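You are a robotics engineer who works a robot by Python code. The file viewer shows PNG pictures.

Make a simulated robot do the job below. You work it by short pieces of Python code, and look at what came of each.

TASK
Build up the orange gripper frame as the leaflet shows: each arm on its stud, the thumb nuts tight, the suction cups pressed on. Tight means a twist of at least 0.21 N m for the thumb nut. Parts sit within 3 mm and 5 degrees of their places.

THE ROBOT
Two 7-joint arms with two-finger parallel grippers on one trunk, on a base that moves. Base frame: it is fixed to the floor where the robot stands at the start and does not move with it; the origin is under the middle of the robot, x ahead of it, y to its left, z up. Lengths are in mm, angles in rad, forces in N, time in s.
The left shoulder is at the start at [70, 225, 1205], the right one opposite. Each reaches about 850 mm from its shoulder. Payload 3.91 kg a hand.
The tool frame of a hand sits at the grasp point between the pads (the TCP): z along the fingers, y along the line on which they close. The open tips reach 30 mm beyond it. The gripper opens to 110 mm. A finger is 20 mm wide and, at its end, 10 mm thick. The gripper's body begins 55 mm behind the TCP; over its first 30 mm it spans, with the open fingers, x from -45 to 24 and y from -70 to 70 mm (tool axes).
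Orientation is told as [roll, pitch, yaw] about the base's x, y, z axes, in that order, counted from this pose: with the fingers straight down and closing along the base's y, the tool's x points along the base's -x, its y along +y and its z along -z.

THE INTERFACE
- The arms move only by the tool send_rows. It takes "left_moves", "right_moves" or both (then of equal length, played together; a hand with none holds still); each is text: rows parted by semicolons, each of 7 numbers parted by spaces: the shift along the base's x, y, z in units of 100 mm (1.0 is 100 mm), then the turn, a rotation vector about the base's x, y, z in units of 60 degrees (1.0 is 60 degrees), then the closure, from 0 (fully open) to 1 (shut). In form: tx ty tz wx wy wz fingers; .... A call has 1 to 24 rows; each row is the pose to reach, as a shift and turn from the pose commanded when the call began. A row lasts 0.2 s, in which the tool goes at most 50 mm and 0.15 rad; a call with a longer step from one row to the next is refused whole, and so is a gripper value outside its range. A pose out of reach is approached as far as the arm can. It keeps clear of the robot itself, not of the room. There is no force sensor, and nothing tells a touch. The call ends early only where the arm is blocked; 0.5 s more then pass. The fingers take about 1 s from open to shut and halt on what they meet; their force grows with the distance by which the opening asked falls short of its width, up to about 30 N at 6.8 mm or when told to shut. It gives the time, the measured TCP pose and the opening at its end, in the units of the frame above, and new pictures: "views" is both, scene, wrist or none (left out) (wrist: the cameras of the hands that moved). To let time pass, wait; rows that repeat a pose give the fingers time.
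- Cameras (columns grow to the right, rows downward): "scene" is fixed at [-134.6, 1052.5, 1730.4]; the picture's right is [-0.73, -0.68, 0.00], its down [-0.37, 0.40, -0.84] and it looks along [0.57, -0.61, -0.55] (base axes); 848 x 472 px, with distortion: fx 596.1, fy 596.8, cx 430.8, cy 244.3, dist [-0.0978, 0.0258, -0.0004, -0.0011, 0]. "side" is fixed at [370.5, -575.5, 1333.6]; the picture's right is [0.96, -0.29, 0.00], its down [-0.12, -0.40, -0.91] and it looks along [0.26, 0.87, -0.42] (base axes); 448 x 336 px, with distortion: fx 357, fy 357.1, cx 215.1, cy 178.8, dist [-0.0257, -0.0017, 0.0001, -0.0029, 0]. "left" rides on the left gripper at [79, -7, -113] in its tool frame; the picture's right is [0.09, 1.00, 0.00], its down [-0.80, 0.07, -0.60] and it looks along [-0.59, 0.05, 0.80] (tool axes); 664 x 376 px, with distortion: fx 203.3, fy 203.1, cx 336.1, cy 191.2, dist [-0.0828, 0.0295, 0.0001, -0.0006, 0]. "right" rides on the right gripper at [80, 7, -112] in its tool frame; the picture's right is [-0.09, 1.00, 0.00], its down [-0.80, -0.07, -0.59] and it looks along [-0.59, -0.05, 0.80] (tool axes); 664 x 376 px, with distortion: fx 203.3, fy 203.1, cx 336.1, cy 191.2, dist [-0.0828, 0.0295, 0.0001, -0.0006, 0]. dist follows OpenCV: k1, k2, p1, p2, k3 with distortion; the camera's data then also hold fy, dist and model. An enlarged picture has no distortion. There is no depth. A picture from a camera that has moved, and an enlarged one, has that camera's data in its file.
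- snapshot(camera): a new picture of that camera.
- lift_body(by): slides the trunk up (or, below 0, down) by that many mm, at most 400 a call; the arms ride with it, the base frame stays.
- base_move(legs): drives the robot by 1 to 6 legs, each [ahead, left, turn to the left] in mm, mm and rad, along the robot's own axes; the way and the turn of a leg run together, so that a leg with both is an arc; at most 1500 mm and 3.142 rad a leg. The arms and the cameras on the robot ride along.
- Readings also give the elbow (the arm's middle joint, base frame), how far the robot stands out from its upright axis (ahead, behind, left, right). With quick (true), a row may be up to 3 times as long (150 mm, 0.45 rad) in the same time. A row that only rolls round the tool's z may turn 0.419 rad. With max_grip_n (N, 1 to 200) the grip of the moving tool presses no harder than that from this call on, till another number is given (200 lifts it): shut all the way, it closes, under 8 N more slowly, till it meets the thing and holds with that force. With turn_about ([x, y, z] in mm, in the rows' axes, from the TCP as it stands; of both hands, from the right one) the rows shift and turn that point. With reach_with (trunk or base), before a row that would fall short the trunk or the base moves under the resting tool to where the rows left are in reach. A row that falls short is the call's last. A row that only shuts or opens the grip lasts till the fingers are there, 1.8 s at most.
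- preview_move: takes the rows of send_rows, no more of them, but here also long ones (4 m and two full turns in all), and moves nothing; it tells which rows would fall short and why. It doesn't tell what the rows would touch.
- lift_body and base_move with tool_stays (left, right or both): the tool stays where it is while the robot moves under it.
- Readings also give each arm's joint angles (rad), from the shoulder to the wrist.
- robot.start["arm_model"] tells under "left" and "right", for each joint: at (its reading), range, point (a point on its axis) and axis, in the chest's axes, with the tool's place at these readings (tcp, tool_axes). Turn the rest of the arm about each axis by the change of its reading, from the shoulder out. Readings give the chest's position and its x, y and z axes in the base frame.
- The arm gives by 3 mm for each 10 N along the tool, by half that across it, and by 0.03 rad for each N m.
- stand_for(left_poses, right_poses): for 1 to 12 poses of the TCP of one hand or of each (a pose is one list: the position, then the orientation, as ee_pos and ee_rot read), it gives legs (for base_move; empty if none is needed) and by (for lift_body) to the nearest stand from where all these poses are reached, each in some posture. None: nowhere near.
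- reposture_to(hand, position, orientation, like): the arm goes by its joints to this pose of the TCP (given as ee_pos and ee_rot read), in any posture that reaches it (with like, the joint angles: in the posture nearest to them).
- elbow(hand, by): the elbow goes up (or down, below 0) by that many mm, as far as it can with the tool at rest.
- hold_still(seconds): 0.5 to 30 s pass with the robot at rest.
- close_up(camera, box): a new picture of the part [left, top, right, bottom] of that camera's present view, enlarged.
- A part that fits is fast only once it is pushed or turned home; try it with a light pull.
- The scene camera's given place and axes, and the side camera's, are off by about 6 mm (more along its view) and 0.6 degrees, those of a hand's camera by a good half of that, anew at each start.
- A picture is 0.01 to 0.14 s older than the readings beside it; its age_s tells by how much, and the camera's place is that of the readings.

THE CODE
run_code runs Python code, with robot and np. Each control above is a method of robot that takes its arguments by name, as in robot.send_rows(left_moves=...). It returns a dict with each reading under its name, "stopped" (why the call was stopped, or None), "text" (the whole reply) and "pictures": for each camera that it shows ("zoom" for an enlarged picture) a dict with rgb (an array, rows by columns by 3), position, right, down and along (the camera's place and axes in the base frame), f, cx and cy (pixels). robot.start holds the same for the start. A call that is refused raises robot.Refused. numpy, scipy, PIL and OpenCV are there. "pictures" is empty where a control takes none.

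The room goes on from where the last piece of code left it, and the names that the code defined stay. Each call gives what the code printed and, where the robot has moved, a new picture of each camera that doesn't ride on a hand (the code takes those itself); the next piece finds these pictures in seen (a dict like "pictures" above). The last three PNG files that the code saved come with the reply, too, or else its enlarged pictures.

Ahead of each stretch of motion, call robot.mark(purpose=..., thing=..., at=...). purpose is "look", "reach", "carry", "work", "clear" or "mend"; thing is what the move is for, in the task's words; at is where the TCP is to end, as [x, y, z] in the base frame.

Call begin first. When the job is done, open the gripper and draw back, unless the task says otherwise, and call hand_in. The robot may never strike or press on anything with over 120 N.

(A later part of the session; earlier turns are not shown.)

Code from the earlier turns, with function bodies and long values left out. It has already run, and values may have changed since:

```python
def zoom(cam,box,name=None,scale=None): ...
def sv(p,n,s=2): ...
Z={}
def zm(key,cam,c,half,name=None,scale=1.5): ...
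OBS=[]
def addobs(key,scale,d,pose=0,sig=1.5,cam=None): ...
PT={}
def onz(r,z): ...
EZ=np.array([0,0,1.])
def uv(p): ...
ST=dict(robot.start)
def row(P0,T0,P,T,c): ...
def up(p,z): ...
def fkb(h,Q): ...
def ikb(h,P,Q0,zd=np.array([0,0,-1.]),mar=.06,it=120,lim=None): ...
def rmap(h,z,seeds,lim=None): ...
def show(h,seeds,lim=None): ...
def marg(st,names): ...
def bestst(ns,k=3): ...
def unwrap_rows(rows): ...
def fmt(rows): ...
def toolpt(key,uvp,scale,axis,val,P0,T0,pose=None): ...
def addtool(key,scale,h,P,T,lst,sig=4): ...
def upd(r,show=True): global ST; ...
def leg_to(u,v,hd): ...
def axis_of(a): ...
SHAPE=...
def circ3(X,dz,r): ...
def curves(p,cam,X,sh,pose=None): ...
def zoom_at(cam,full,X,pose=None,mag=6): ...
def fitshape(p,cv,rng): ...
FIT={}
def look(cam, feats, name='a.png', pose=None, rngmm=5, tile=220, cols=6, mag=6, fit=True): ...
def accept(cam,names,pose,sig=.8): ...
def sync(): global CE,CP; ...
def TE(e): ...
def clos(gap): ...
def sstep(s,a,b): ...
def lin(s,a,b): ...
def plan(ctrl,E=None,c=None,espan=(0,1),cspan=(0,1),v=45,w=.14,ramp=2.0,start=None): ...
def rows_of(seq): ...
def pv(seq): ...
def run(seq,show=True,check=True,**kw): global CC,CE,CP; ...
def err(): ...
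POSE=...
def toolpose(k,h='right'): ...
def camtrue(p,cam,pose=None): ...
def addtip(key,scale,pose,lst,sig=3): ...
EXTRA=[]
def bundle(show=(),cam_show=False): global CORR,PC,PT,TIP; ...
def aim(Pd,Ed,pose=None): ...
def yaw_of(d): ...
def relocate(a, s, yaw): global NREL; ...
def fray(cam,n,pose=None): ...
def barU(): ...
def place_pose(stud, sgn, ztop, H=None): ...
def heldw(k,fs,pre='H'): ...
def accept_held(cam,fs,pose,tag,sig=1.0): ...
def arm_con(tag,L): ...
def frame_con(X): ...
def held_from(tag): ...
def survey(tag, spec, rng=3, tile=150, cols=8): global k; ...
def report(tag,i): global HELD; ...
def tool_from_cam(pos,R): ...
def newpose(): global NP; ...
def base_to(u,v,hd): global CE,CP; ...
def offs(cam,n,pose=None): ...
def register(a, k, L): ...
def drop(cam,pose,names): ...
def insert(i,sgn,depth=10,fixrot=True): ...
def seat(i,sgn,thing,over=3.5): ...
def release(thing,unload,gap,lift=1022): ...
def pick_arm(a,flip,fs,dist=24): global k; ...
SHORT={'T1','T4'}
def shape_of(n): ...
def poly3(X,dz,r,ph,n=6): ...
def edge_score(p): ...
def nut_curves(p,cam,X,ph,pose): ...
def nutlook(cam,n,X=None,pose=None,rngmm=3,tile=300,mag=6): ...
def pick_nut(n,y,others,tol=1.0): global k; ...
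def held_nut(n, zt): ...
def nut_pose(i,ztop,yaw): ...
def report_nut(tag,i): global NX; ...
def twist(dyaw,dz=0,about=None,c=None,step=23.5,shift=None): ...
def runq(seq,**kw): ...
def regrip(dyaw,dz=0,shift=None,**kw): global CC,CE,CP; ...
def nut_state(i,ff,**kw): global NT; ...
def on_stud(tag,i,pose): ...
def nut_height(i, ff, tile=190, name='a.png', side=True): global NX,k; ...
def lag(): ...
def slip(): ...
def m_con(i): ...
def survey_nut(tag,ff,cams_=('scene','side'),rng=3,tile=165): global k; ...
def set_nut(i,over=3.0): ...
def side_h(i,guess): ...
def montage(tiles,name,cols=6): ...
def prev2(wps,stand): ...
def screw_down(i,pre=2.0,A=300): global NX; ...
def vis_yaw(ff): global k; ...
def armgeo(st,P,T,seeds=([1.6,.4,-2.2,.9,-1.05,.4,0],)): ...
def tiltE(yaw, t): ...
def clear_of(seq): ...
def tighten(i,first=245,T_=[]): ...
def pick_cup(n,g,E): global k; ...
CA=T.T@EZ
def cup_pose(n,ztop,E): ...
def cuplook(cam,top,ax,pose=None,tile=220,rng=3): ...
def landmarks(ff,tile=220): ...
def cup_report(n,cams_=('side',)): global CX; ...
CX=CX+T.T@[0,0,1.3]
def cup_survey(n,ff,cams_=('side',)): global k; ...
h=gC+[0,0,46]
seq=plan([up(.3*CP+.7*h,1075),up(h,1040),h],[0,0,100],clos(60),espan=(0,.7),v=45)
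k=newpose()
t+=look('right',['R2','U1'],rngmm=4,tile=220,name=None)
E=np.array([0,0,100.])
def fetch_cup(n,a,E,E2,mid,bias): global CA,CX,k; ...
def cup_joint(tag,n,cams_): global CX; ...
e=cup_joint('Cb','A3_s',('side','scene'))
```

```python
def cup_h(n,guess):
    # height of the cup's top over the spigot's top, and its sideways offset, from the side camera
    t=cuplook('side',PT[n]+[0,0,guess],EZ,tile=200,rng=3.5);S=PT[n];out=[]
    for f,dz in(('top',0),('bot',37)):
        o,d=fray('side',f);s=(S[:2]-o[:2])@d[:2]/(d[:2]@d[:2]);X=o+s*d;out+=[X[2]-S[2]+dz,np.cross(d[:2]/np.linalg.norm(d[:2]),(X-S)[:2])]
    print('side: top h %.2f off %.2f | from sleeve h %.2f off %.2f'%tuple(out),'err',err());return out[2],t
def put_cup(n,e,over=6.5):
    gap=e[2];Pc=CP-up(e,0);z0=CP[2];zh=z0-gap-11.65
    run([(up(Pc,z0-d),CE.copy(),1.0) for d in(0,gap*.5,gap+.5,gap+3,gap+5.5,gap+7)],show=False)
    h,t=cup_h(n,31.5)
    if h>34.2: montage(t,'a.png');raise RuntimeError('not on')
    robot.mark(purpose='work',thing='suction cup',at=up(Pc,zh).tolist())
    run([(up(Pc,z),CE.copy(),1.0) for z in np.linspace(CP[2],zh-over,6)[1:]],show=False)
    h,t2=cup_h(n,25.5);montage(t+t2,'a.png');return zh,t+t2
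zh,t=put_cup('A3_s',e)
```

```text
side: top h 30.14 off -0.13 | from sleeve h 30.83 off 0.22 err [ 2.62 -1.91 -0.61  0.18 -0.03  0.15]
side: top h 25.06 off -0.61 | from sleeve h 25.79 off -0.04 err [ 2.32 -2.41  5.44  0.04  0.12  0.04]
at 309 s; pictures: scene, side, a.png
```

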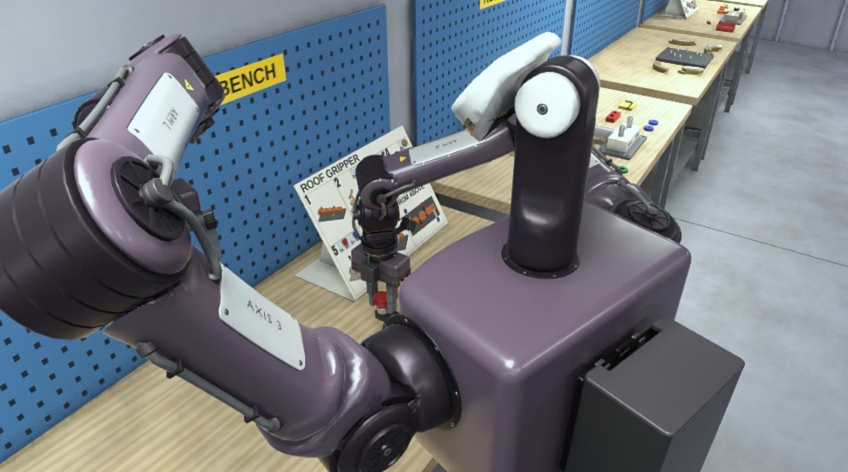

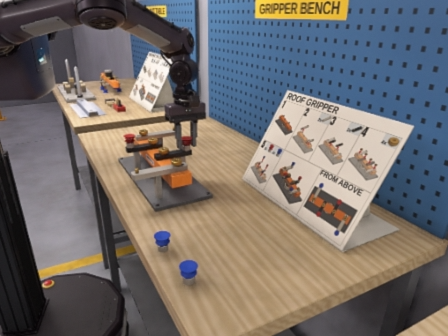

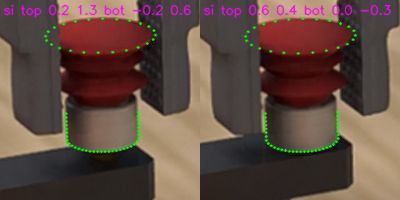

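```python
def pull(n,zh,amt=3.2):
    run([(up(CP,z),CE.copy(),1.0) for z in(zh-3,zh+1,zh+amt)],show=False);h,t=cup_h(n,25.5);return h,t
h,t2=pull('A3_s',zh);montage(t+t2,'b.png');assert h<26.4
PT['C3']=PT['A3_s']+[0,0,25.4]
release('suction cup',-2.5,58)
gC=PT['U2']+[0,0,2];h=gC+[0,0,46]
robot.mark(purpose='reach',thing='suction cup',at=gC.tolist())
seq=plan([up(CP,1060),up(.85*CP+.15*h,1075),up(h,1060),h],[0,0,100],None,v=48)
print(len(seq),[(int(uv(p)[0]),int(uv(p)[1]),int(p[2])) for p,e,c in seq]);run(seq)
k=newpose()
t=look('right',['U2','U1'],rngmm=4,tile=200,name=None)+cup_h('A3_s',25.5)[1]+cup_h('A2_s',25.5)[1];montage(t,'a.png')
```

```text
side: top h 25.06 off -0.76 | from sleeve h 25.79 off -0.04 err [ 2.42 -2.51 -4.16  0.02  0.24  0.04]
14 [(647, 308, 1015), (639, 291, 1049), (623, 251, 1063), (605, 210, 1066), (587, 168, 1067), (570, 126, 1067), (552, 84, 1065), (535, 43, 1061), (517, 1, 1054), (500, -38, 1043), (484, -77, 1025), (470, -109, 997), (464, -124, 961), (463, -125, 945)]
t 314.3 stop None pos [480.6, -40.2, 943.3] rot [  0.17  -0.17 100.04] gap 58.7 q [1.679, 1.065, -2.196, 0.92, -1.166, 0.356, -0.398] base [77.8, 602.7, -0.132] chest [81.9, 604.5, 1299.4]
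  err [ 1.65 -0.87 -1.88  0.14  0.2   0.04]
side: top h 21.36 off -3.72 | from sleeve h 29.96 off -3.89 err [ 1.65 -0.87 -1.88  0.14  0.2   0.04]
side: top h 24.98 off -0.13 | from sleeve h 25.71 off -0.05 err [ 1.65 -0.87 -1.88  0.14  0.2   0.04]
at 314 s; pictures: scene, side, b.png, a.png
```

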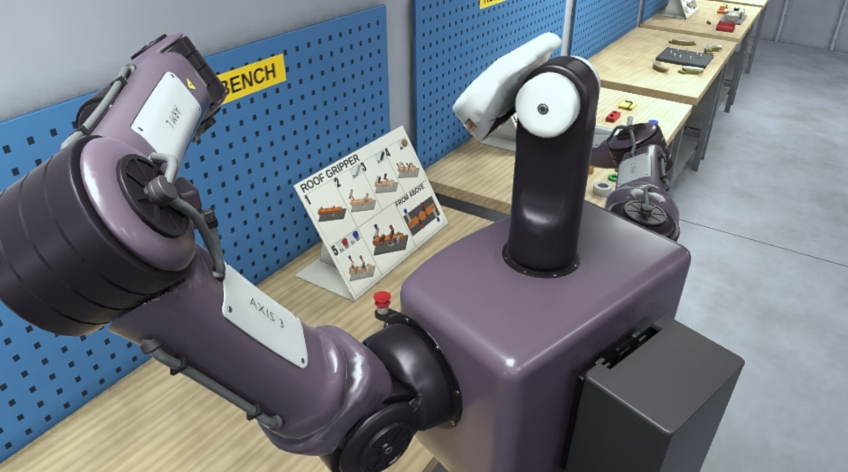

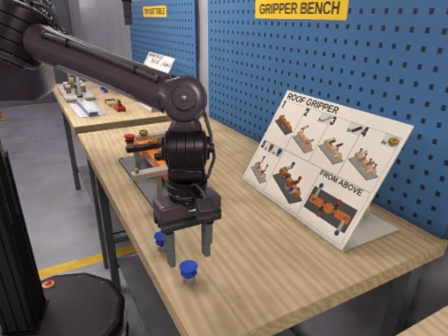

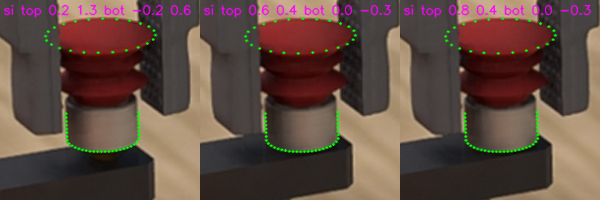

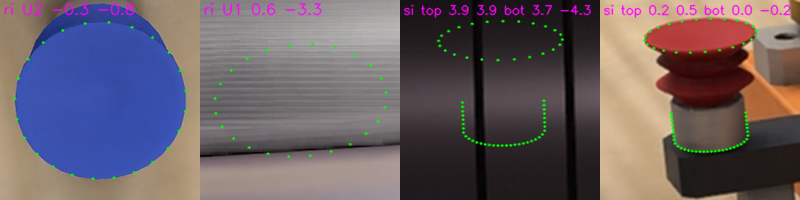

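```python
accept('right',['U2'],k,sig=1.5);bundle()
t=cuplook('scene',PT['C3'],EZ);p,c=FIT['scene']['top'];Z['tmp']=p;addobs('tmp',1,{'C3':c},pose=k,sig=.8,cam='scene')
t+=cuplook('side',PT['C2'],EZ);p,c=FIT['side']['top'];Z['tmp']=p;addobs('tmp',1,{'C2':c},pose=k,sig=.8,cam='side')
def c_con(i): return lambda X: list((X['C%d'%i]-X['A%d_s'%i]-[0,0,25.2])/np.array([.25,.25,.3])) if 'C%d'%i in X else []
for i in(1,2,3,4): EXTRA.append(c_con(i))
def shape_of(n):
    if n in SHORT: return SHAPE['t']
    if '_' in n: return SHAPE[n.split('_')[1][0]]
    return SHAPE['C' if n[0] in 'RUC' else n[0]]
E2=np.array([0,0,122.])
fetch_cup('U2','A4_s',E,E2,lambda Pc:[up(CP,1000),up(.75*CP+.25*Pc,1045),up(Pc,1052)],[1.2,-1,-1.5])
sv(robot.snapshot(camera='right')['pictures']['right'],'b.png',1.2)
k=newpose();t=landmarks(['M4','M3','C3','U1']);montage(t,'c.png');bundle()
e=cup_joint('Cc','A4_s',('side',))
```

```text
rms 0.40 tip [ 9.53 29.85  0.9 ] 0.44
('right', 66) [-0.49 -0.77  0.34] [-0.02  0.04  0.02]
('right', 67) [-0.26  0.62  0.17] [ 0.01  0.   -0.  ]

t 316.4 stop None pos [479.2, -40.0, 900.9] rot [ 0.06 -0.11 99.69] gap 54.2 q [1.555, 1.038, -2.175, 0.88, -1.065, 0.37, -0.361] base [77.8, 602.7, -0.132] chest [82.3, 604.3, 1299.4]
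  err [ 1.88 -1.55 -0.54  0.23  0.36 -0.21]
off [-0.27 -0.46  0.  ]
rms 0.40 tip [ 9.53 29.85  0.9 ] 0.44
('right', 67) [-0.29  0.58  0.16] [ 0.01  0.   -0.  ]
('right', 68) [0.23 0.31 0.11] [ 0. -0.  0.]

cup in tool [-0.53 -1.97  3.59]
t 317.7 stop None pos [477.8, -39.3, 901.5] rot [  0.06   0.11 100.04] gap 34.6 q [1.557, 1.042, -2.173, 0.887, -1.063, 0.365, -0.365] base [77.8, 602.7, -0.132] chest [82.2, 604.4, 1299.4]
  err [ 0.48 -0.85  0.06  0.    0.32  0.13]
11 [(462, -124, 918), (462, -118, 956), (462, -97, 996), (463, -60, 1020), (463, -16, 1032), (464, 28, 1039), (464, 73, 1043), (464, 118, 1044), (465, 163, 1041), (465, 200, 1030), (465, 208, 1016)]
t 320.5 stop None pos [420.1, 290.7, 1014.1] rot [ -0.11  -0.17 121.87] gap 34.6 q [1.925, 1.129, -2.059, 2.164, -1.346, 0.03, 0.312] base [77.8, 602.7, -0.132] chest [80.6, 604.4, 1301.5]
  err [-0.08  0.68 -2.17  0.21 -0.01 -0.13]
M3 not in view
C3 not in view
U1 not in view
rms 0.40 tip [ 9.53 29.84  0.91] 0.45
('right', 68) [0.19 0.32 0.11] [ 0. -0.  0.]
('right', 69) [1.15 0.   0.25] [ 0.   -0.03 -0.01]

rms 0.40 tip [ 9.53 29.84  0.91] 0.45
('right', 68) [0.18 0.32 0.11] [ 0. -0.  0.]
('right', 69) [ 1.46  0.15 -0.09] [ 0.01 -0.02  0.01]

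CX [ 0.43 -0.1   4.21] bottom-spigot [-0.16  0.15  3.64] top [-0.29 -0.01 40.54] true-cmd [ 0.29 -0.26 -1.8 ]
at 321 s; pictures: scene, side, b.png, c.png, a.png
```

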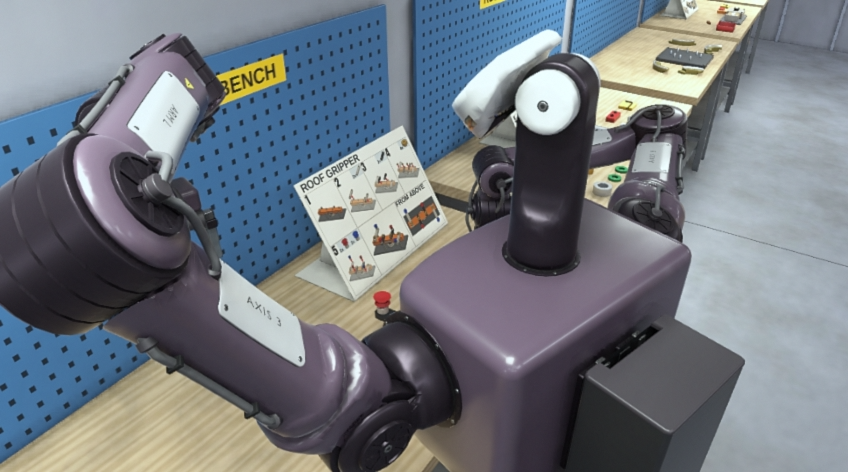

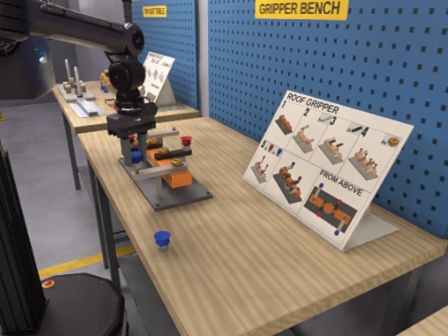

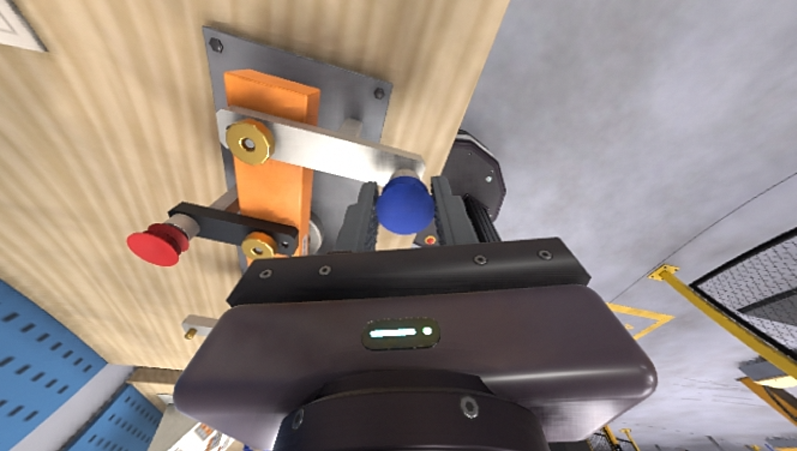

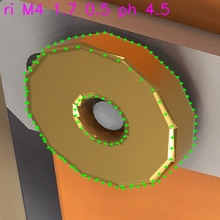

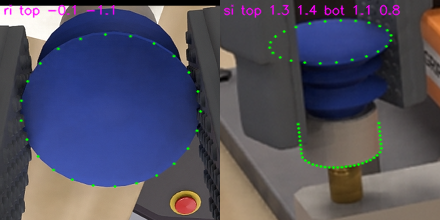

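```python
t=look('right',['C3','A1_s'],pose=k,rngmm=3,name='c.png',tile=180);accept('right',['C3','A1_s'],k,sig=2);bundle()
P,T=toolpose(k);e=P+T@PT['@Ccb']-PT['A4_s'];print(e);assert np.hypot(*e[:2])<1.2
zh,t=put_cup('A4_s',e)
h,t2=pull('A4_s',zh);montage(t+t2,'a.png')
```

```text
rms 0.40 tip [ 9.53 29.84  0.91] 0.45
('right', 68) [0.19 0.32 0.11] [ 0. -0.  0.]
('right', 69) [ 1.45  0.16 -0.11] [ 0.04 -0.02 -0.01]

[-0.16  0.17  3.64]
side: top h 30.81 off 0.05 | from sleeve h 31.70 off -0.03 err [ 2.56  0.05 -0.63  0.25 -0.18 -0.13]
side: top h 25.11 off -0.24 | from sleeve h 23.94 off -0.33 err [ 1.26  0.05  4.82 -0.08  0.02 -0.07]
side: top h 29.34 off 0.19 | from sleeve h 24.19 off -0.03 err [ 1.26  0.85 -0.88  0.13 -0.32 -0.19]
at 324 s; pictures: scene, side, c.png, a.png
```

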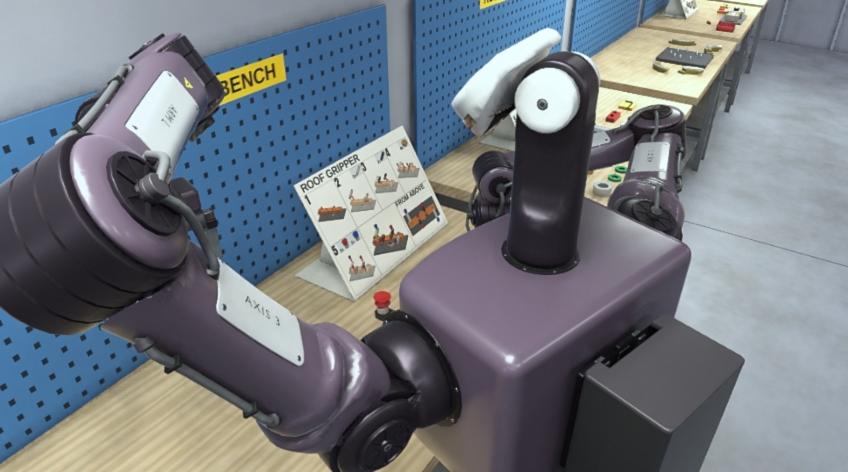

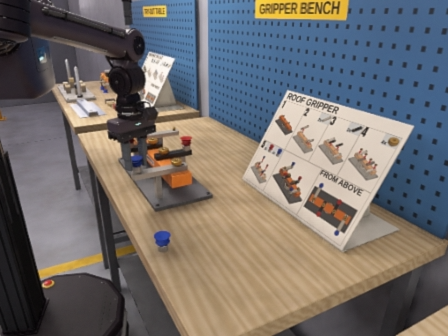

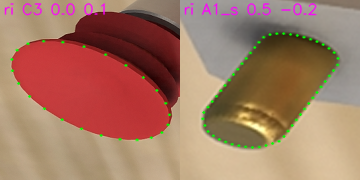

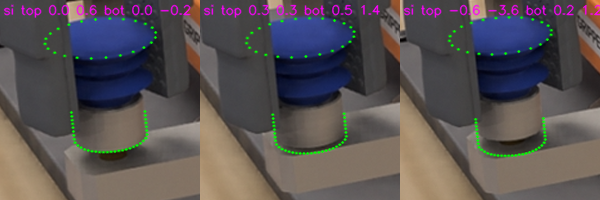

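```python
robot.mark(purpose='work',thing='suction cup',at=(CP+[0,0,11]).tolist())
z0=CP[2];run([(up(CP,z0+d),CE.copy(),1.0) for d in(4,8,11)],show=False)
k=newpose();t=landmarks(['M4']);t+=look('right',['C3','A1_s'],rngmm=3,name=None,tile=220);accept('right',['C3','A1_s'],k,sig=2);montage(t,'c.png');bundle()
e=cup_joint('Cc2','A4_s',('side',))
assert np.hypot(*e[:2])<2.5 and 1<e[2]<6
zh,t=put_cup('A4_s',e,over=9)
k=newpose();t=landmarks(['M4']);t+=look('right',['C3','A1_s'],rngmm=3,name=None,tile=220);accept('right',['C3','A1_s'],k,sig=2)
P,T=POSE[('right',k)];t+=cuplook('right',P+T@CX,T@CA);bundle();e=cup_report('A4_s',());montage(t,'c.png')
zm('d7','side',(138,162),38,'b.png',2);
```

```text
rms 0.40 tip [ 9.53 29.85  0.9 ] 0.44
('right', 69) [ 1.5   0.14 -0.04] [ 0.04 -0.03 -0.  ]
('right', 70) [-1.   -0.18 -0.76] [-0.05  0.08 -0.04]

rms 0.40 tip [ 9.53 29.85  0.9 ] 0.45
('right', 69) [ 1.5   0.14 -0.03] [ 0.03 -0.03 -0.  ]
('right', 70) [-0.77 -0.06 -1.07] [-0.02  0.07 -0.01]

CX [ 0.41 -0.12  4.61] bottom-spigot [-0.32  0.43  2.73] top [-0.42  0.26 39.64] true-cmd [ 0.01  0.17 -1.21]
side: top h 30.71 off -0.25 | from sleeve h 31.61 off -0.21 err [ 1.13  0.08  0.25  0.24 -0.05 -0.13]
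side: top h 25.09 off -0.43 | from sleeve h 23.95 off -0.27 err [ 0.93  0.48  7.2  -0.05 -0.03 -0.07]
rms 0.40 tip [ 9.53 29.85  0.91] 0.45
('right', 70) [-0.8  -0.01 -1.02] [-0.02  0.07 -0.01]
('right', 71) [ 0.21 -1.   -0.72] [-0.07  0.06 -0.01]

CX [ 0.35 -0.1   4.58] axis tilt [-0.17  0.02] top-spigot [ 0.18 -0.02 25.44] bottom-spigot [  0.29  -0.03 -11.56] true-cmd [0.32 0.34 7.98]
d7 (333, 448, 3) 2081.2 673.6 267.2
at 329 s; pictures: scene, side, a.png, c.png, b.png
```

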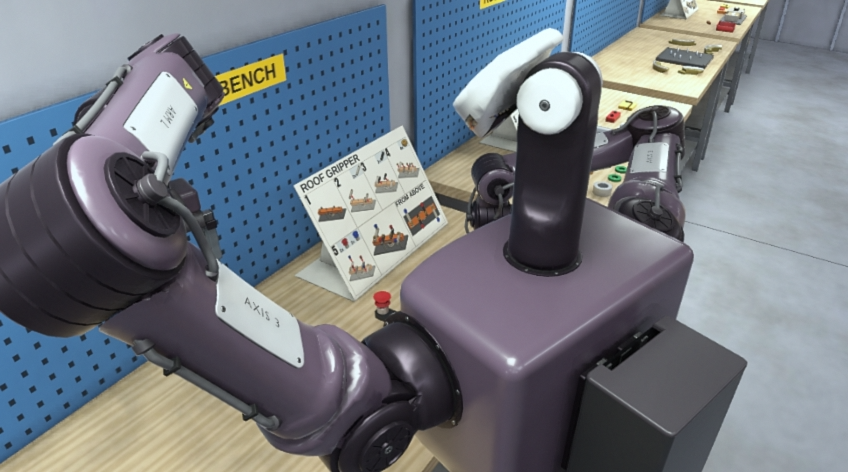

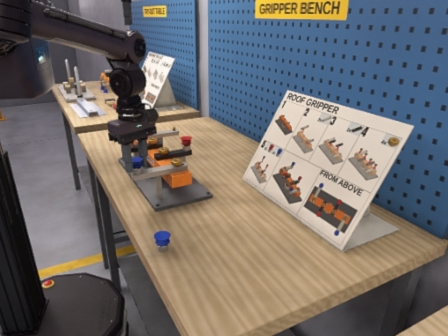

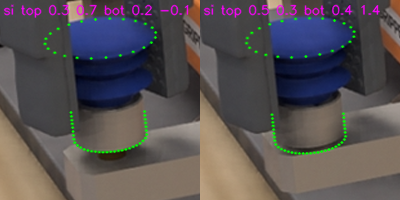

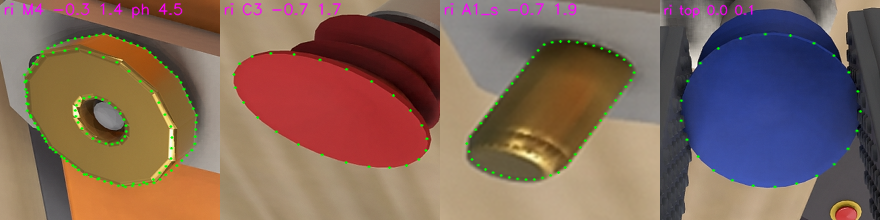

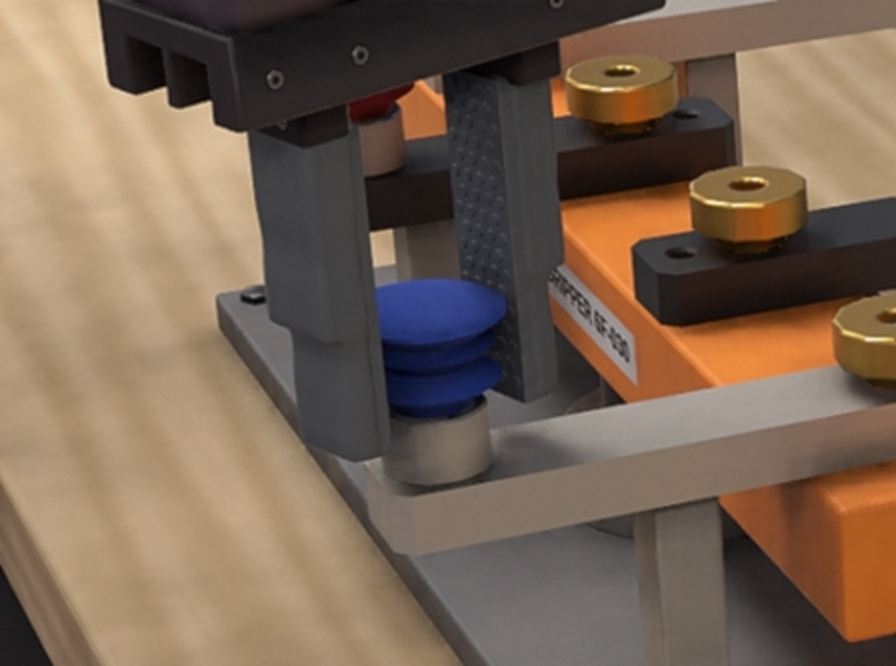

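```python
h,t2=pull('A4_s',zh);montage(t2,'a.png')
k=newpose();t=landmarks(['M4']);t+=look('right',['C3','A1_s'],rngmm=3,name=None,tile=220);accept('right',['C3','A1_s'],k,sig=2)
P,T=POSE[('right',k)];t+=cuplook('right',P+T@CX,T@CA);bundle();e=cup_report('A4_s',())
```

```text
side: top h 27.83 off -0.55 | from sleeve h 28.64 off -0.37 err [ 1.43  0.38 -0.3   0.31  0.26 -0.02]
rms 0.39 tip [ 9.53 29.84  0.92] 0.45
('right', 71) [ 0.14 -1.03 -0.72] [-0.06  0.06 -0.01]
('right', 72) [1.18 0.16 0.06] [-0.04 -0.   -0.05]

CX [ 0.26 -0.09  4.52] axis tilt [ 0.08 -0.23] top-spigot [ 0.25 -0.72 28.23] bottom-spigot [ 0.2  -0.57 -8.77] true-cmd [ 0.43 -0.46 -1.45]
at 330 s; pictures: scene, side, a.png
```

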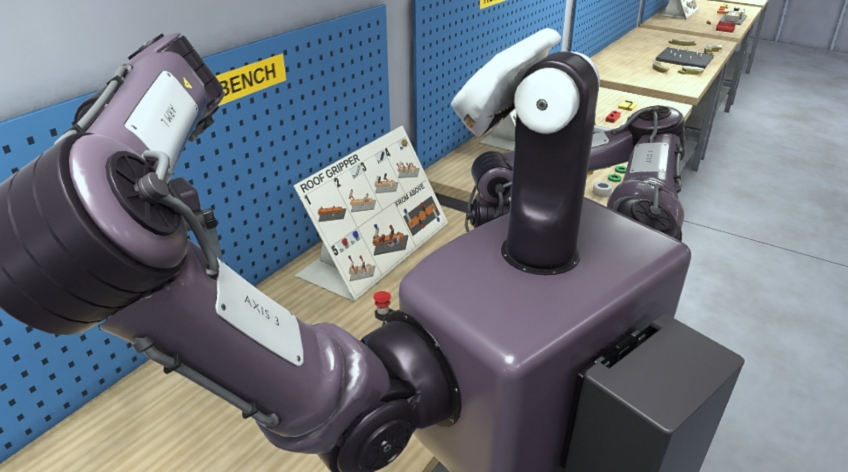

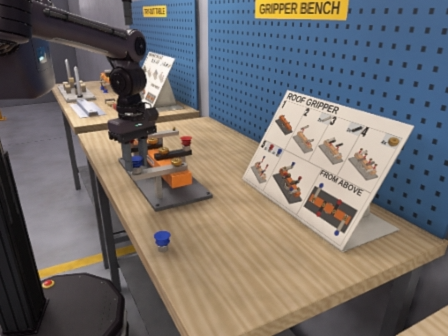

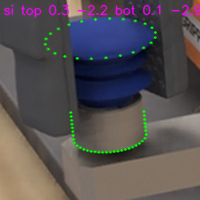

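```python
robot.mark(purpose='work',thing='suction cup',at=(CP+[0,0,24]).tolist())
z0=CP[2];run([(up(CP,z0+d),CE.copy(),1.0) for d in(5,12,20,24)],show=False)
zm('d7','side',(138,160),38,'b.png',2)
k=newpose();t=landmarks(['M4']);t+=look('right',['C3','A1_s'],rngmm=3,name=None,tile=220);accept('right',['C3','A1_s'],k,sig=2);bundle()
e=cup_joint('Cc3','A4_s',('side',))
zm('r7','right',(335,150),56,'c.png',1.3);
```

```text
d7 (333, 448, 3) 2081.2 673.6 279.0
rms 0.39 tip [ 9.53 29.84  0.92] 0.45
('right', 72) [1.2  0.15 0.1 ] [-0.04 -0.01 -0.05]
('right', 73) [-0.52 -0.02 -0.41] [-0.02  0.05  0.01]

rms 0.40 tip [ 9.53 29.84  0.92] 0.45
('right', 72) [1.21 0.15 0.1 ] [-0.04 -0.01 -0.05]
('right', 73) [-0.35  0.06 -0.61] [-0.    0.05  0.03]

CX [ 0.52 -0.08  4.13] bottom-spigot [-0.02 -1.51 15.27] top [-0.13 -1.6  52.11] true-cmd [-0.09 -1.09 -1.97]
r7 (377, 664, 3) 1186.0 338.3 435.5
at 331 s; pictures: scene, side, b.png, a.png, c.png
```

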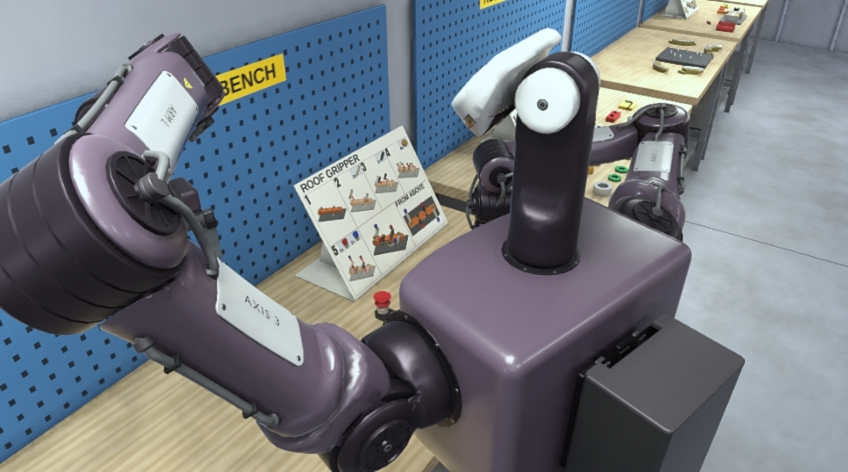

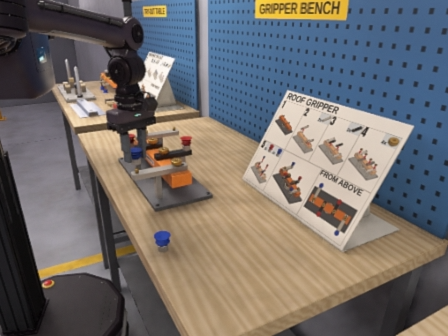

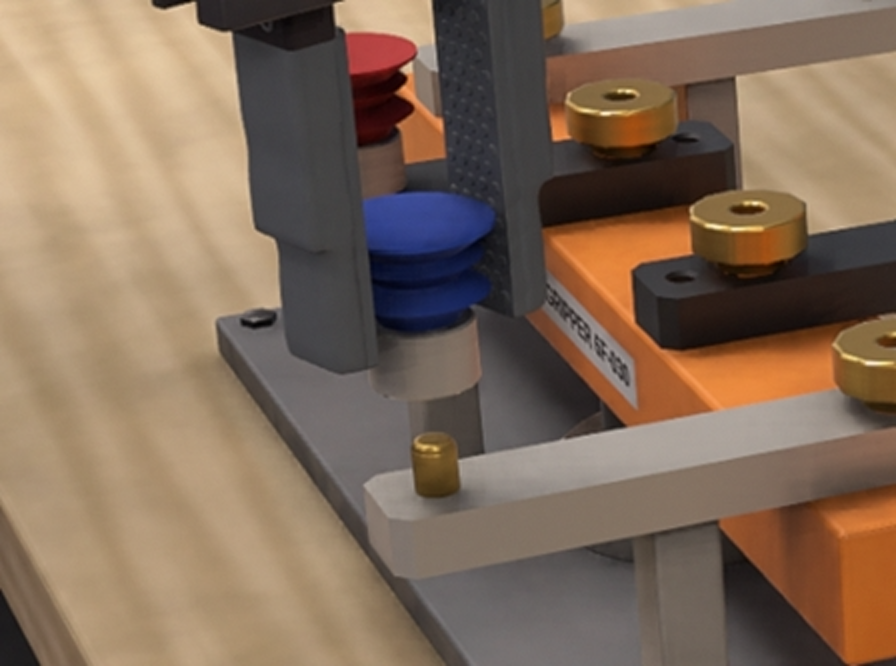

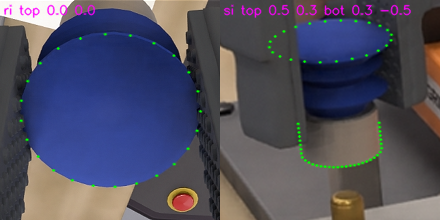

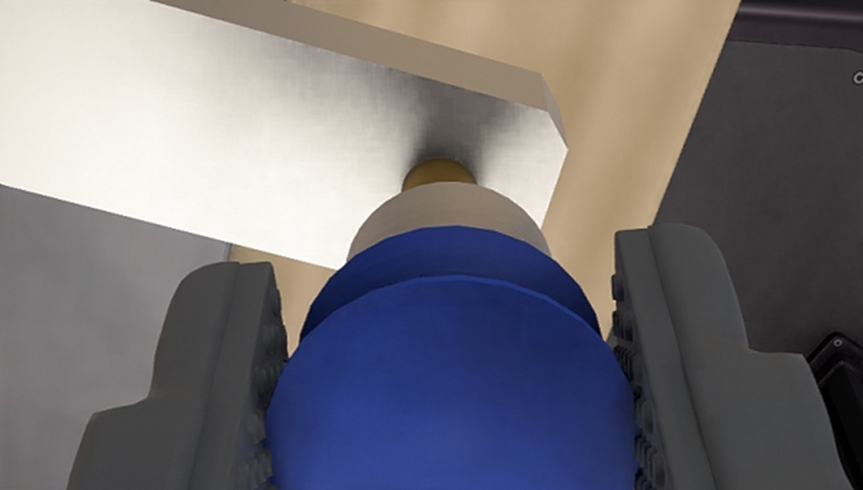

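```python
Pc=CP-.5*up(e,0);z0=CP[2];gap=e[2];zh=z0-gap-11.65
robot.mark(purpose='work',thing='suction cup',at=up(Pc,zh).tolist())
run([(up(Pc,z0-d),CE.copy(),1.0) for d in(4,9,gap-2,gap+.5,gap+3,gap+5.5,gap+7)],show=False)
h,t=cup_h('A4_s',31.5);assert h<34.2
run([(up(Pc,z),CE.copy(),1.0) for z in list(np.linspace(CP[2],zh-9.5,6)[1:])+[zh-9.5]],show=False)
h,t2=cup_h('A4_s',25.5);t+=t2
def top_h(n):
    o,d=fray('side','top');S=PT[n];s=(S[:2]-o[:2])@d[:2]/(d[:2]@d[:2]);return (o+s*d)[2]-S[2]
for j,zz in enumerate((1.2,2.2,3.0)):
    run([(up(Pc,z),CE.copy(),1.0) for z in([zh-4,zh-1,zh+zz] if j==0 else [zh+zz])],show=False)
    print(zz,end=' ');h,t2=cup_h('A4_s',25.5);t+=t2
    if top_h('A4_s')>25.8: break
montage(t,'a.png')
```

```text
side: top h 30.23 off -0.27 | from sleeve h 30.98 off -0.09 err [ 0.83 -0.37 -0.43  0.16  0.17 -0.07]
side: top h 25.10 off -0.30 | from sleeve h 23.94 off -0.33 err [ 0.83  0.13  7.52 -0.13 -0.01 -0.07]
1.2 side: top h 25.09 off -0.37 | from sleeve h 24.00 off -0.40 err [ 0.93  0.13 -3.18 -0.09  0.15 -0.07]
2.2 side: top h 25.17 off -0.25 | from sleeve h 24.00 off -0.40 err [ 0.93  0.13 -4.18 -0.09  0.15 -0.07]
3.0 side: top h 28.81 off -0.39 | from sleeve h 29.64 off -0.27 err [-0.17  0.63 -1.78  0.1   0.06 -0.07]
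at 336 s; pictures: scene, side, a.png
```

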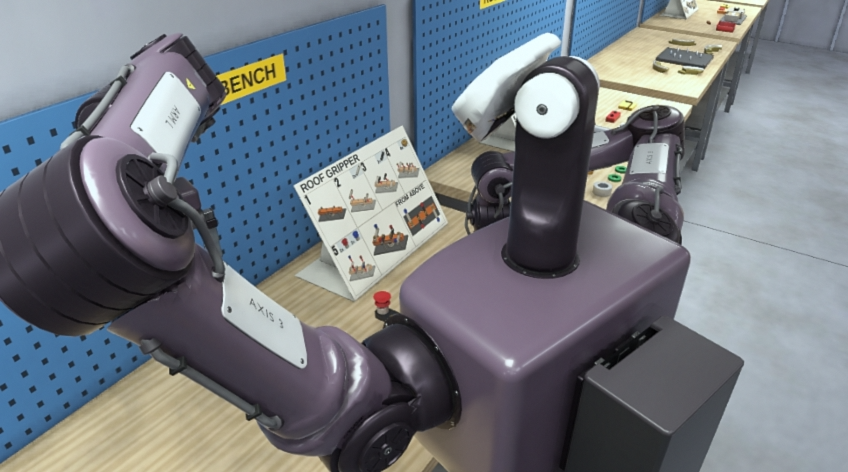

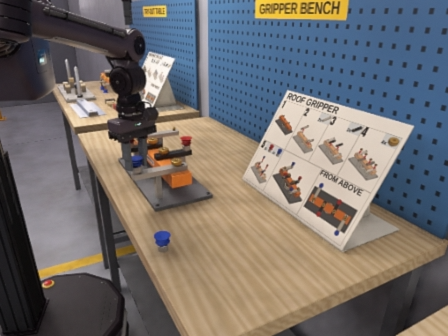

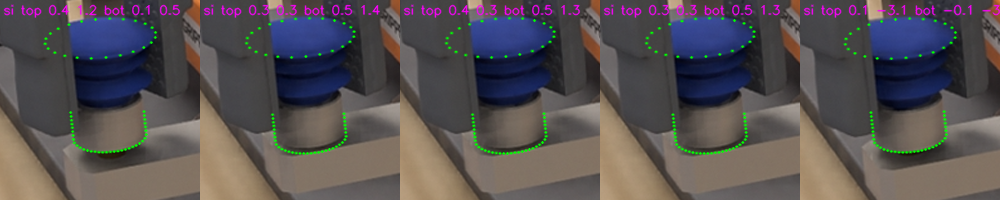

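```python
robot.mark(purpose='work',thing='suction cup',at=up(Pc,zh).tolist())
z0=CP[2]
run([(up(Pc,z),CE.copy(),1.0) for z in(z0+4,z0+9,z0+12.5,z0+13,z0+11,z0+8,z0+5,z0+2)],show=False)
h,t=cup_h('A4_s',31.5);assert top_h('A4_s')<33.5
run([(up(Pc,z),CE.copy(),1.0) for z in list(np.linspace(CP[2],zh-8.5,6)[1:])+[zh-8.5]],show=False)
h,t2=cup_h('A4_s',25.5);t+=t2
run([(up(Pc,z),CE.copy(),1.0) for z in(zh-4.5,zh-1.5,zh,zh+1.1)],show=False)
h,t2=cup_h('A4_s',25.5);t+=t2;montage(t,'a.png')
```

```text
side: top h 31.97 off -0.68 | from sleeve h 32.85 off -0.58 err [ 2.53 -1.07  0.12  0.07  0.11 -0.07]
side: top h 25.09 off -0.37 | from sleeve h 23.95 off -0.27 err [ 0.23 -1.07  7.02 -0.03  0.05 -0.13]
side: top h 25.10 off -0.30 | from sleeve h 23.93 off -0.40 err [ 0.23 -1.17 -2.58  0.07  0.11 -0.13]
at 340 s; pictures: scene, side, a.png
```

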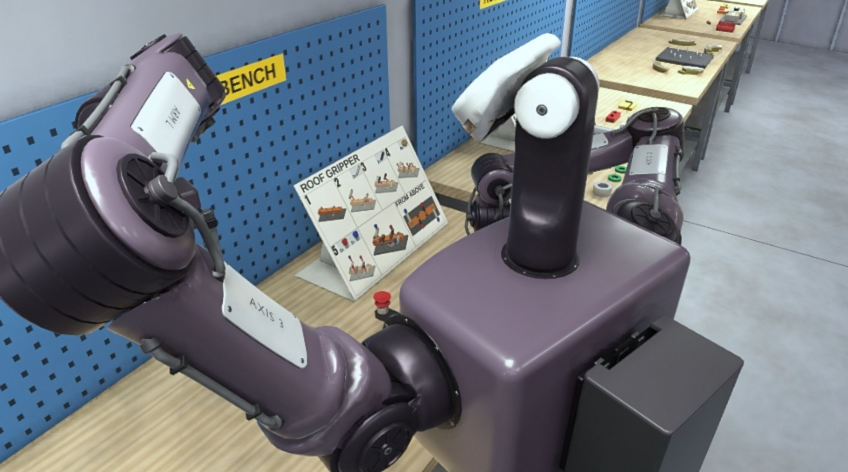

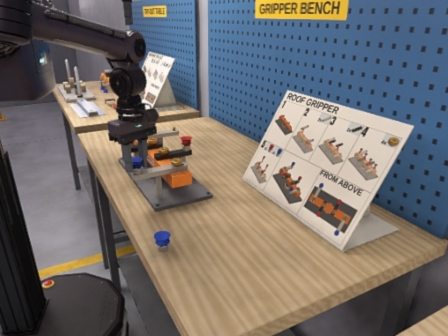

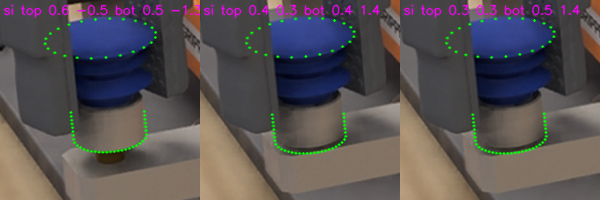

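```python
def hand_z():
    global k
    k=newpose();landmarks(['M4']);look('right',['C3','A1_s'],rngmm=3,name=None);accept('right',['C3','A1_s'],k,sig=2)
    import io,contextlib
    with contextlib.redirect_stdout(io.StringIO()): bundle()
    return toolpose(k)[0]
a=hand_z();za=zoom('side',[100,120,176,177])
robot.mark(purpose='clear',thing='suction cup',at=up(CP,1050).tolist())
run([(CP.copy(),CE.copy(),clos(58))],show=False)
b=hand_z();print('hand moved',b-a);h,t=cup_h('A4_s',25.5);montage(t,'a.png')
```

```text
hand moved [0.43 0.21 3.06]
side: top h 25.34 off 0.05 | from sleeve h 24.02 off -0.28 err [ 1.33  0.53  0.42  0.1   0.06 -0.13]
at 341 s; pictures: scene, side, a.png
```

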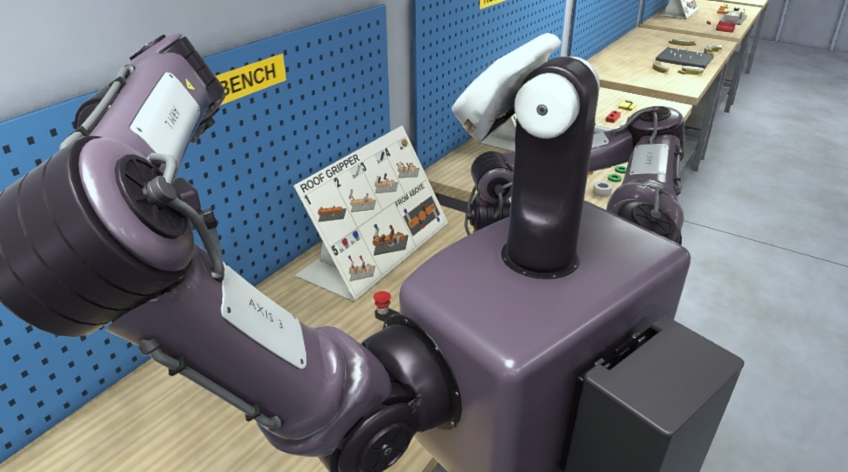

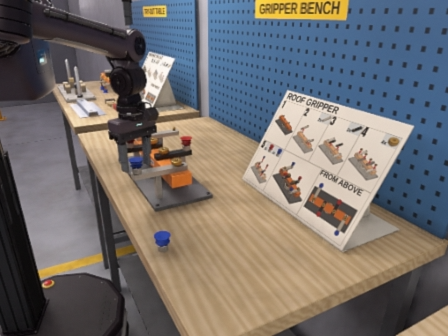

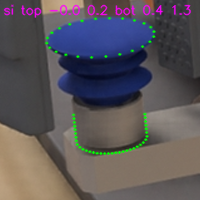

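```python
PT['C4']=PT['A4_s']+[0,0,25.2]
gC=PT['U1']+[0,0,2];h=gC+[0,0,46];E=np.array([0,0,110.])
robot.mark(purpose='reach',thing='suction cup',at=gC.tolist())
seq=plan([up(CP,1055),up(.7*CP+.3*h,1065),up(h,1030),h],E,None,espan=(.2,.9),v=45)
print(len(seq),[(int(uv(p)[0]),int(uv(p)[1]),int(p[2])) for p,e,c in seq]);run(seq)
k=newpose();look('right',['U1'],rngmm=4,tile=200,name=None);print(offs('right','U1'));assert np.abs(offs('right','U1')).max()<3
accept('right',['U1'],k,sig=1.5);bundle()
E2=np.array([0,0,100.])
fetch_cup('U1','A1_s',E,E2,lambda Pc:[up(CP,1030),up(.88*CP+.12*Pc,1085),up(.4*CP+.6*Pc,1075),up(Pc,1075)],[1.0,-1,-1.5])
sv(robot.snapshot(camera='right')['pictures']['right'],'b.png',1.2)
k=newpose();t=landmarks(['M1','M2','C2','C3']);montage(t,'c.png');bundle()
e=cup_joint('Cd','A1_s',('side',))
```

```text
9 [(466, 207, 1017), (465, 190, 1047), (463, 150, 1055), (460, 110, 1052), (458, 69, 1042), (456, 33, 1025), (455, 6, 994), (454, -4, 960), (454, -4, 945)]
t 343.7 stop None pos [446.7, 79.0, 944.4] rot [  0.11  -0.11 110.07] gap 57.3 q [1.887, 1.281, -2.265, 1.567, -1.178, 0.091, -0.209] base [77.8, 602.7, -0.132] chest [81.7, 603.4, 1298.7]
  err [-1.1   1.08 -0.9   0.07  0.15  0.07]
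[0.04 0.1  0.  ]
rms 0.39 tip [ 9.53 29.82  0.93] 0.46
('right', 75) [1.21 0.05 0.22] [-0.01 -0.02 -0.01]
('right', 76) [-0.03 -0.07 -0.02] [-0.  0. -0.]

t 345.2 stop None pos [448.7, 75.9, 900.0] rot [  0.17   0.   110.07] gap 54.8 q [1.653, 1.241, -2.14, 1.48, -1.084, 0.068, -0.234] base [77.8, 602.7, -0.132] chest [81.2, 604.5, 1298.2]
  err [-0.52 -0.57  0.36 -0.01  0.21  0.22]
off [ 0.1  -0.81  0.  ]
rms 0.39 tip [ 9.53 29.82  0.93] 0.46
('right', 76) [-0.03 -0.13 -0.03] [-0.  0. -0.]
('right', 77) [-0.05  0.56  0.2 ] [ 0.  0. -0.]

cup in tool [-2.01  0.05  2.06]
t 346.9 stop None pos [449.0, 75.7, 900.0] rot [  0.34  -0.34 109.78] gap 34.5 q [1.649, 1.237, -2.138, 1.475, -1.086, 0.073, -0.23] base [77.8, 602.7, -0.132] chest [81.2, 604.6, 1298.2]
  err [-0.22 -0.77  0.36  0.26  0.49 -0.06]
18 [(455, -6, 915), (456, -4, 953), (459, 2, 995), (467, 19, 1034), (481, 50, 1060), (498, 88, 1071), (515, 128, 1076), (533, 167, 1077), (551, 206, 1078), (568, 246, 1077), (586, 285, 1077), (604, 325, 1076), (621, 364, 1075), (639, 404, 1073), (657, 443, 1068), (673, 481, 1055), (684, 505, 1030), (686, 508, 1014)]
t 351.6 stop None pos [587.1, 622.7, 1011.4] rot [  0.17  -0.06 100.21] gap 34.5 q [1.806, -0.161, -2.016, 1.182, -1.203, 0.394, 1.051] base [77.8, 602.7, -0.132] chest [82.2, 607.8, 1300.0]
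  err [ 5.15 -2.17 -3.51  0.03  0.18  0.21]
M2 not in view
C2 not in view
C3 not in view
rms 0.39 tip [ 9.53 29.83  0.92] 0.46
('right', 77) [-0.05  0.56  0.2 ] [ 0.  0. -0.]
('right', 78) [-0.34  0.42  0.23] [ 0.    0.02 -0.02]

rms 0.39 tip [ 9.53 29.82  0.92] 0.46
('right', 77) [-0.05  0.56  0.2 ] [ 0.  0. -0.]
('right', 78) [-0.01  0.27  0.4 ] [ 0.    0.04 -0.03]

CX [-1.77 -0.16  1.48] bottom-spigot [ 1.56 -0.94  3.51] top [ 1.5  -0.93 40.45] true-cmd [ 2.32 -1.74 -3.16]
at 352 s; pictures: scene, side, b.png, c.png, a.png
```

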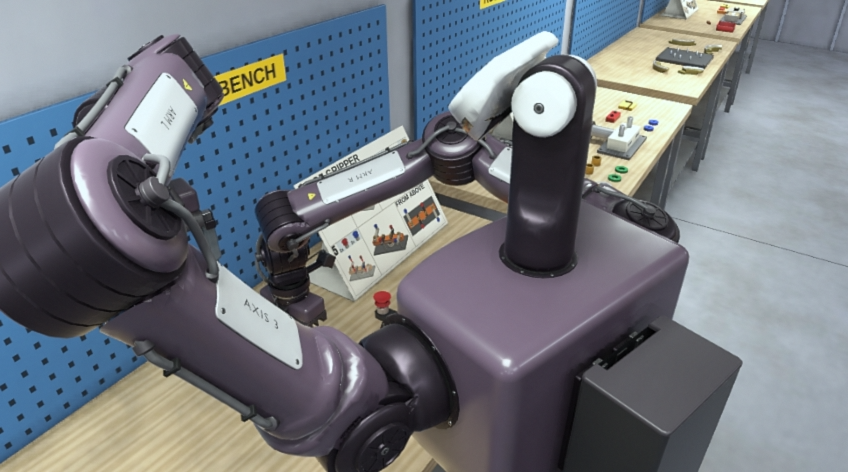

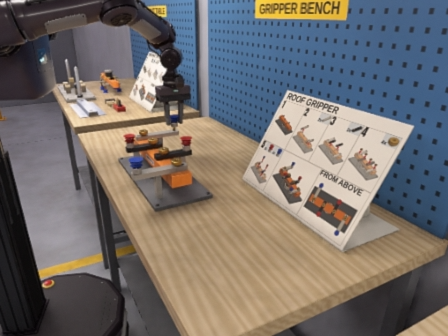

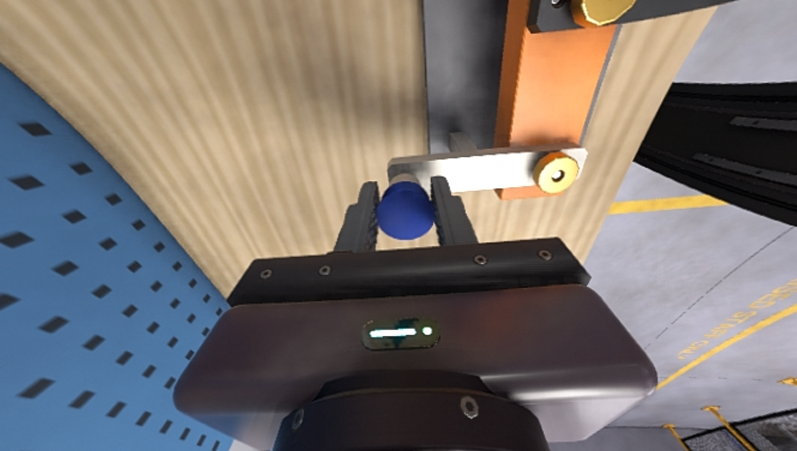

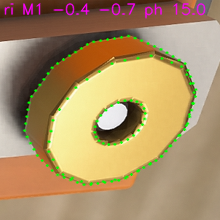

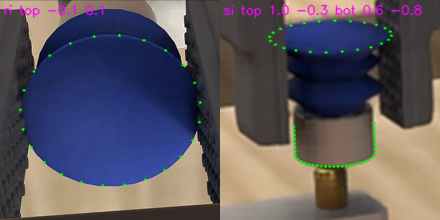

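```python
n='A1_s';gap=e[2];Pc=CP-up(e,0);z0=CP[2];zh=z0-gap-11.65
run([(up(Pc,z0-d),CE.copy(),1.0) for d in(0,gap*.5,gap+.5,gap+3,gap+5.5,gap+7)],show=False)
h,t=cup_h(n,31.5);h1=top_h(n);assert h1<33.5
zn=CP[2]-(h1-25.15);print('neutral',zn-zh)
robot.mark(purpose='work',thing='suction cup',at=up(Pc,zn).tolist())
run([(up(Pc,z),CE.copy(),1.0) for z in list(np.linspace(CP[2],zn-7.5,6)[1:])+[zn-7.5]],show=False)
h,t2=cup_h(n,25.5);t+=t2
run([(up(Pc,z),CE.copy(),1.0) for z in(zn-4,zn-1,zn+.7,zn+1.7)],show=False)
h,t2=cup_h(n,25.5);t+=t2;montage(t,'a.png')
```

```text
side: top h 27.48 off -2.26 | from sleeve h 36.15 off 2.06 err [ 0.51 -0.01  3.7   0.06  0.01  0.21]
neutral 2.323416869166408
side: top h 24.67 off -3.21 | from sleeve h 23.90 off -0.38 err [ 3.11 -2.61  2.23  0.15  0.14  0.21]
side: top h 29.71 off -2.75 | from sleeve h 24.02 off 0.15 err [ 2.51 -1.11 -2.27 -0.27 -0.11  0.15]
at 356 s; pictures: scene, side, a.png
```

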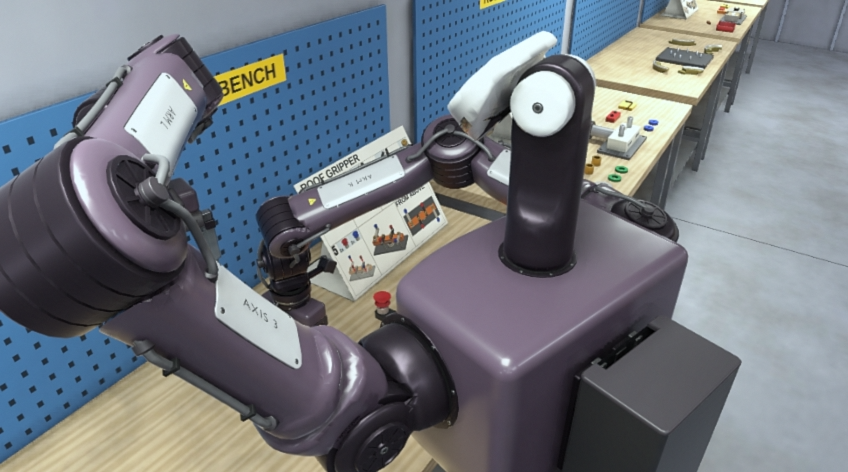

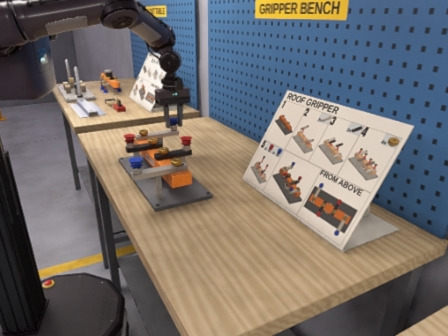

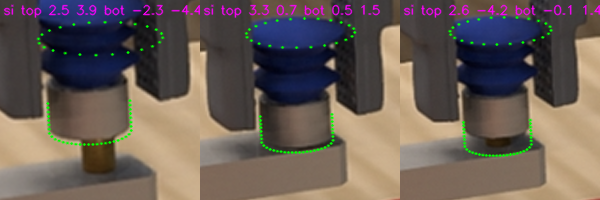

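```python
zm('d7','side',(175,128),38,'b.png',2.4)
k=newpose();t=landmarks(['M1']);P,T=POSE[('right',k)];t+=cuplook('right',P+T@CX,T@CA);bundle();e=cup_report('A1_s',())
P,T=toolpose(k);t+=cuplook('side',P+T@CX,T@CA,rng=1.5);montage(t,'a.png');print(CP[2]-zh)
```

```text
d7 (333, 448, 3) 2081.2 457.7 465.8
rms 0.39 tip [ 9.53 29.81  0.93] 0.47
('right', 78) [-0.06  0.3   0.44] [ 0.    0.05 -0.03]
('right', 79) [ 0.64 -0.71 -0.44] [-0.   -0.04  0.03]

CX [-1.96 -0.13  1.36] axis tilt [-0.3   0.18] top-spigot [-0.46  0.07 31.16] bottom-spigot [-0.27 -0.05 -5.84] true-cmd [ 1.93 -1.84 -1.37]
4.023416869166454
at 356 s; pictures: b.png, a.png
```

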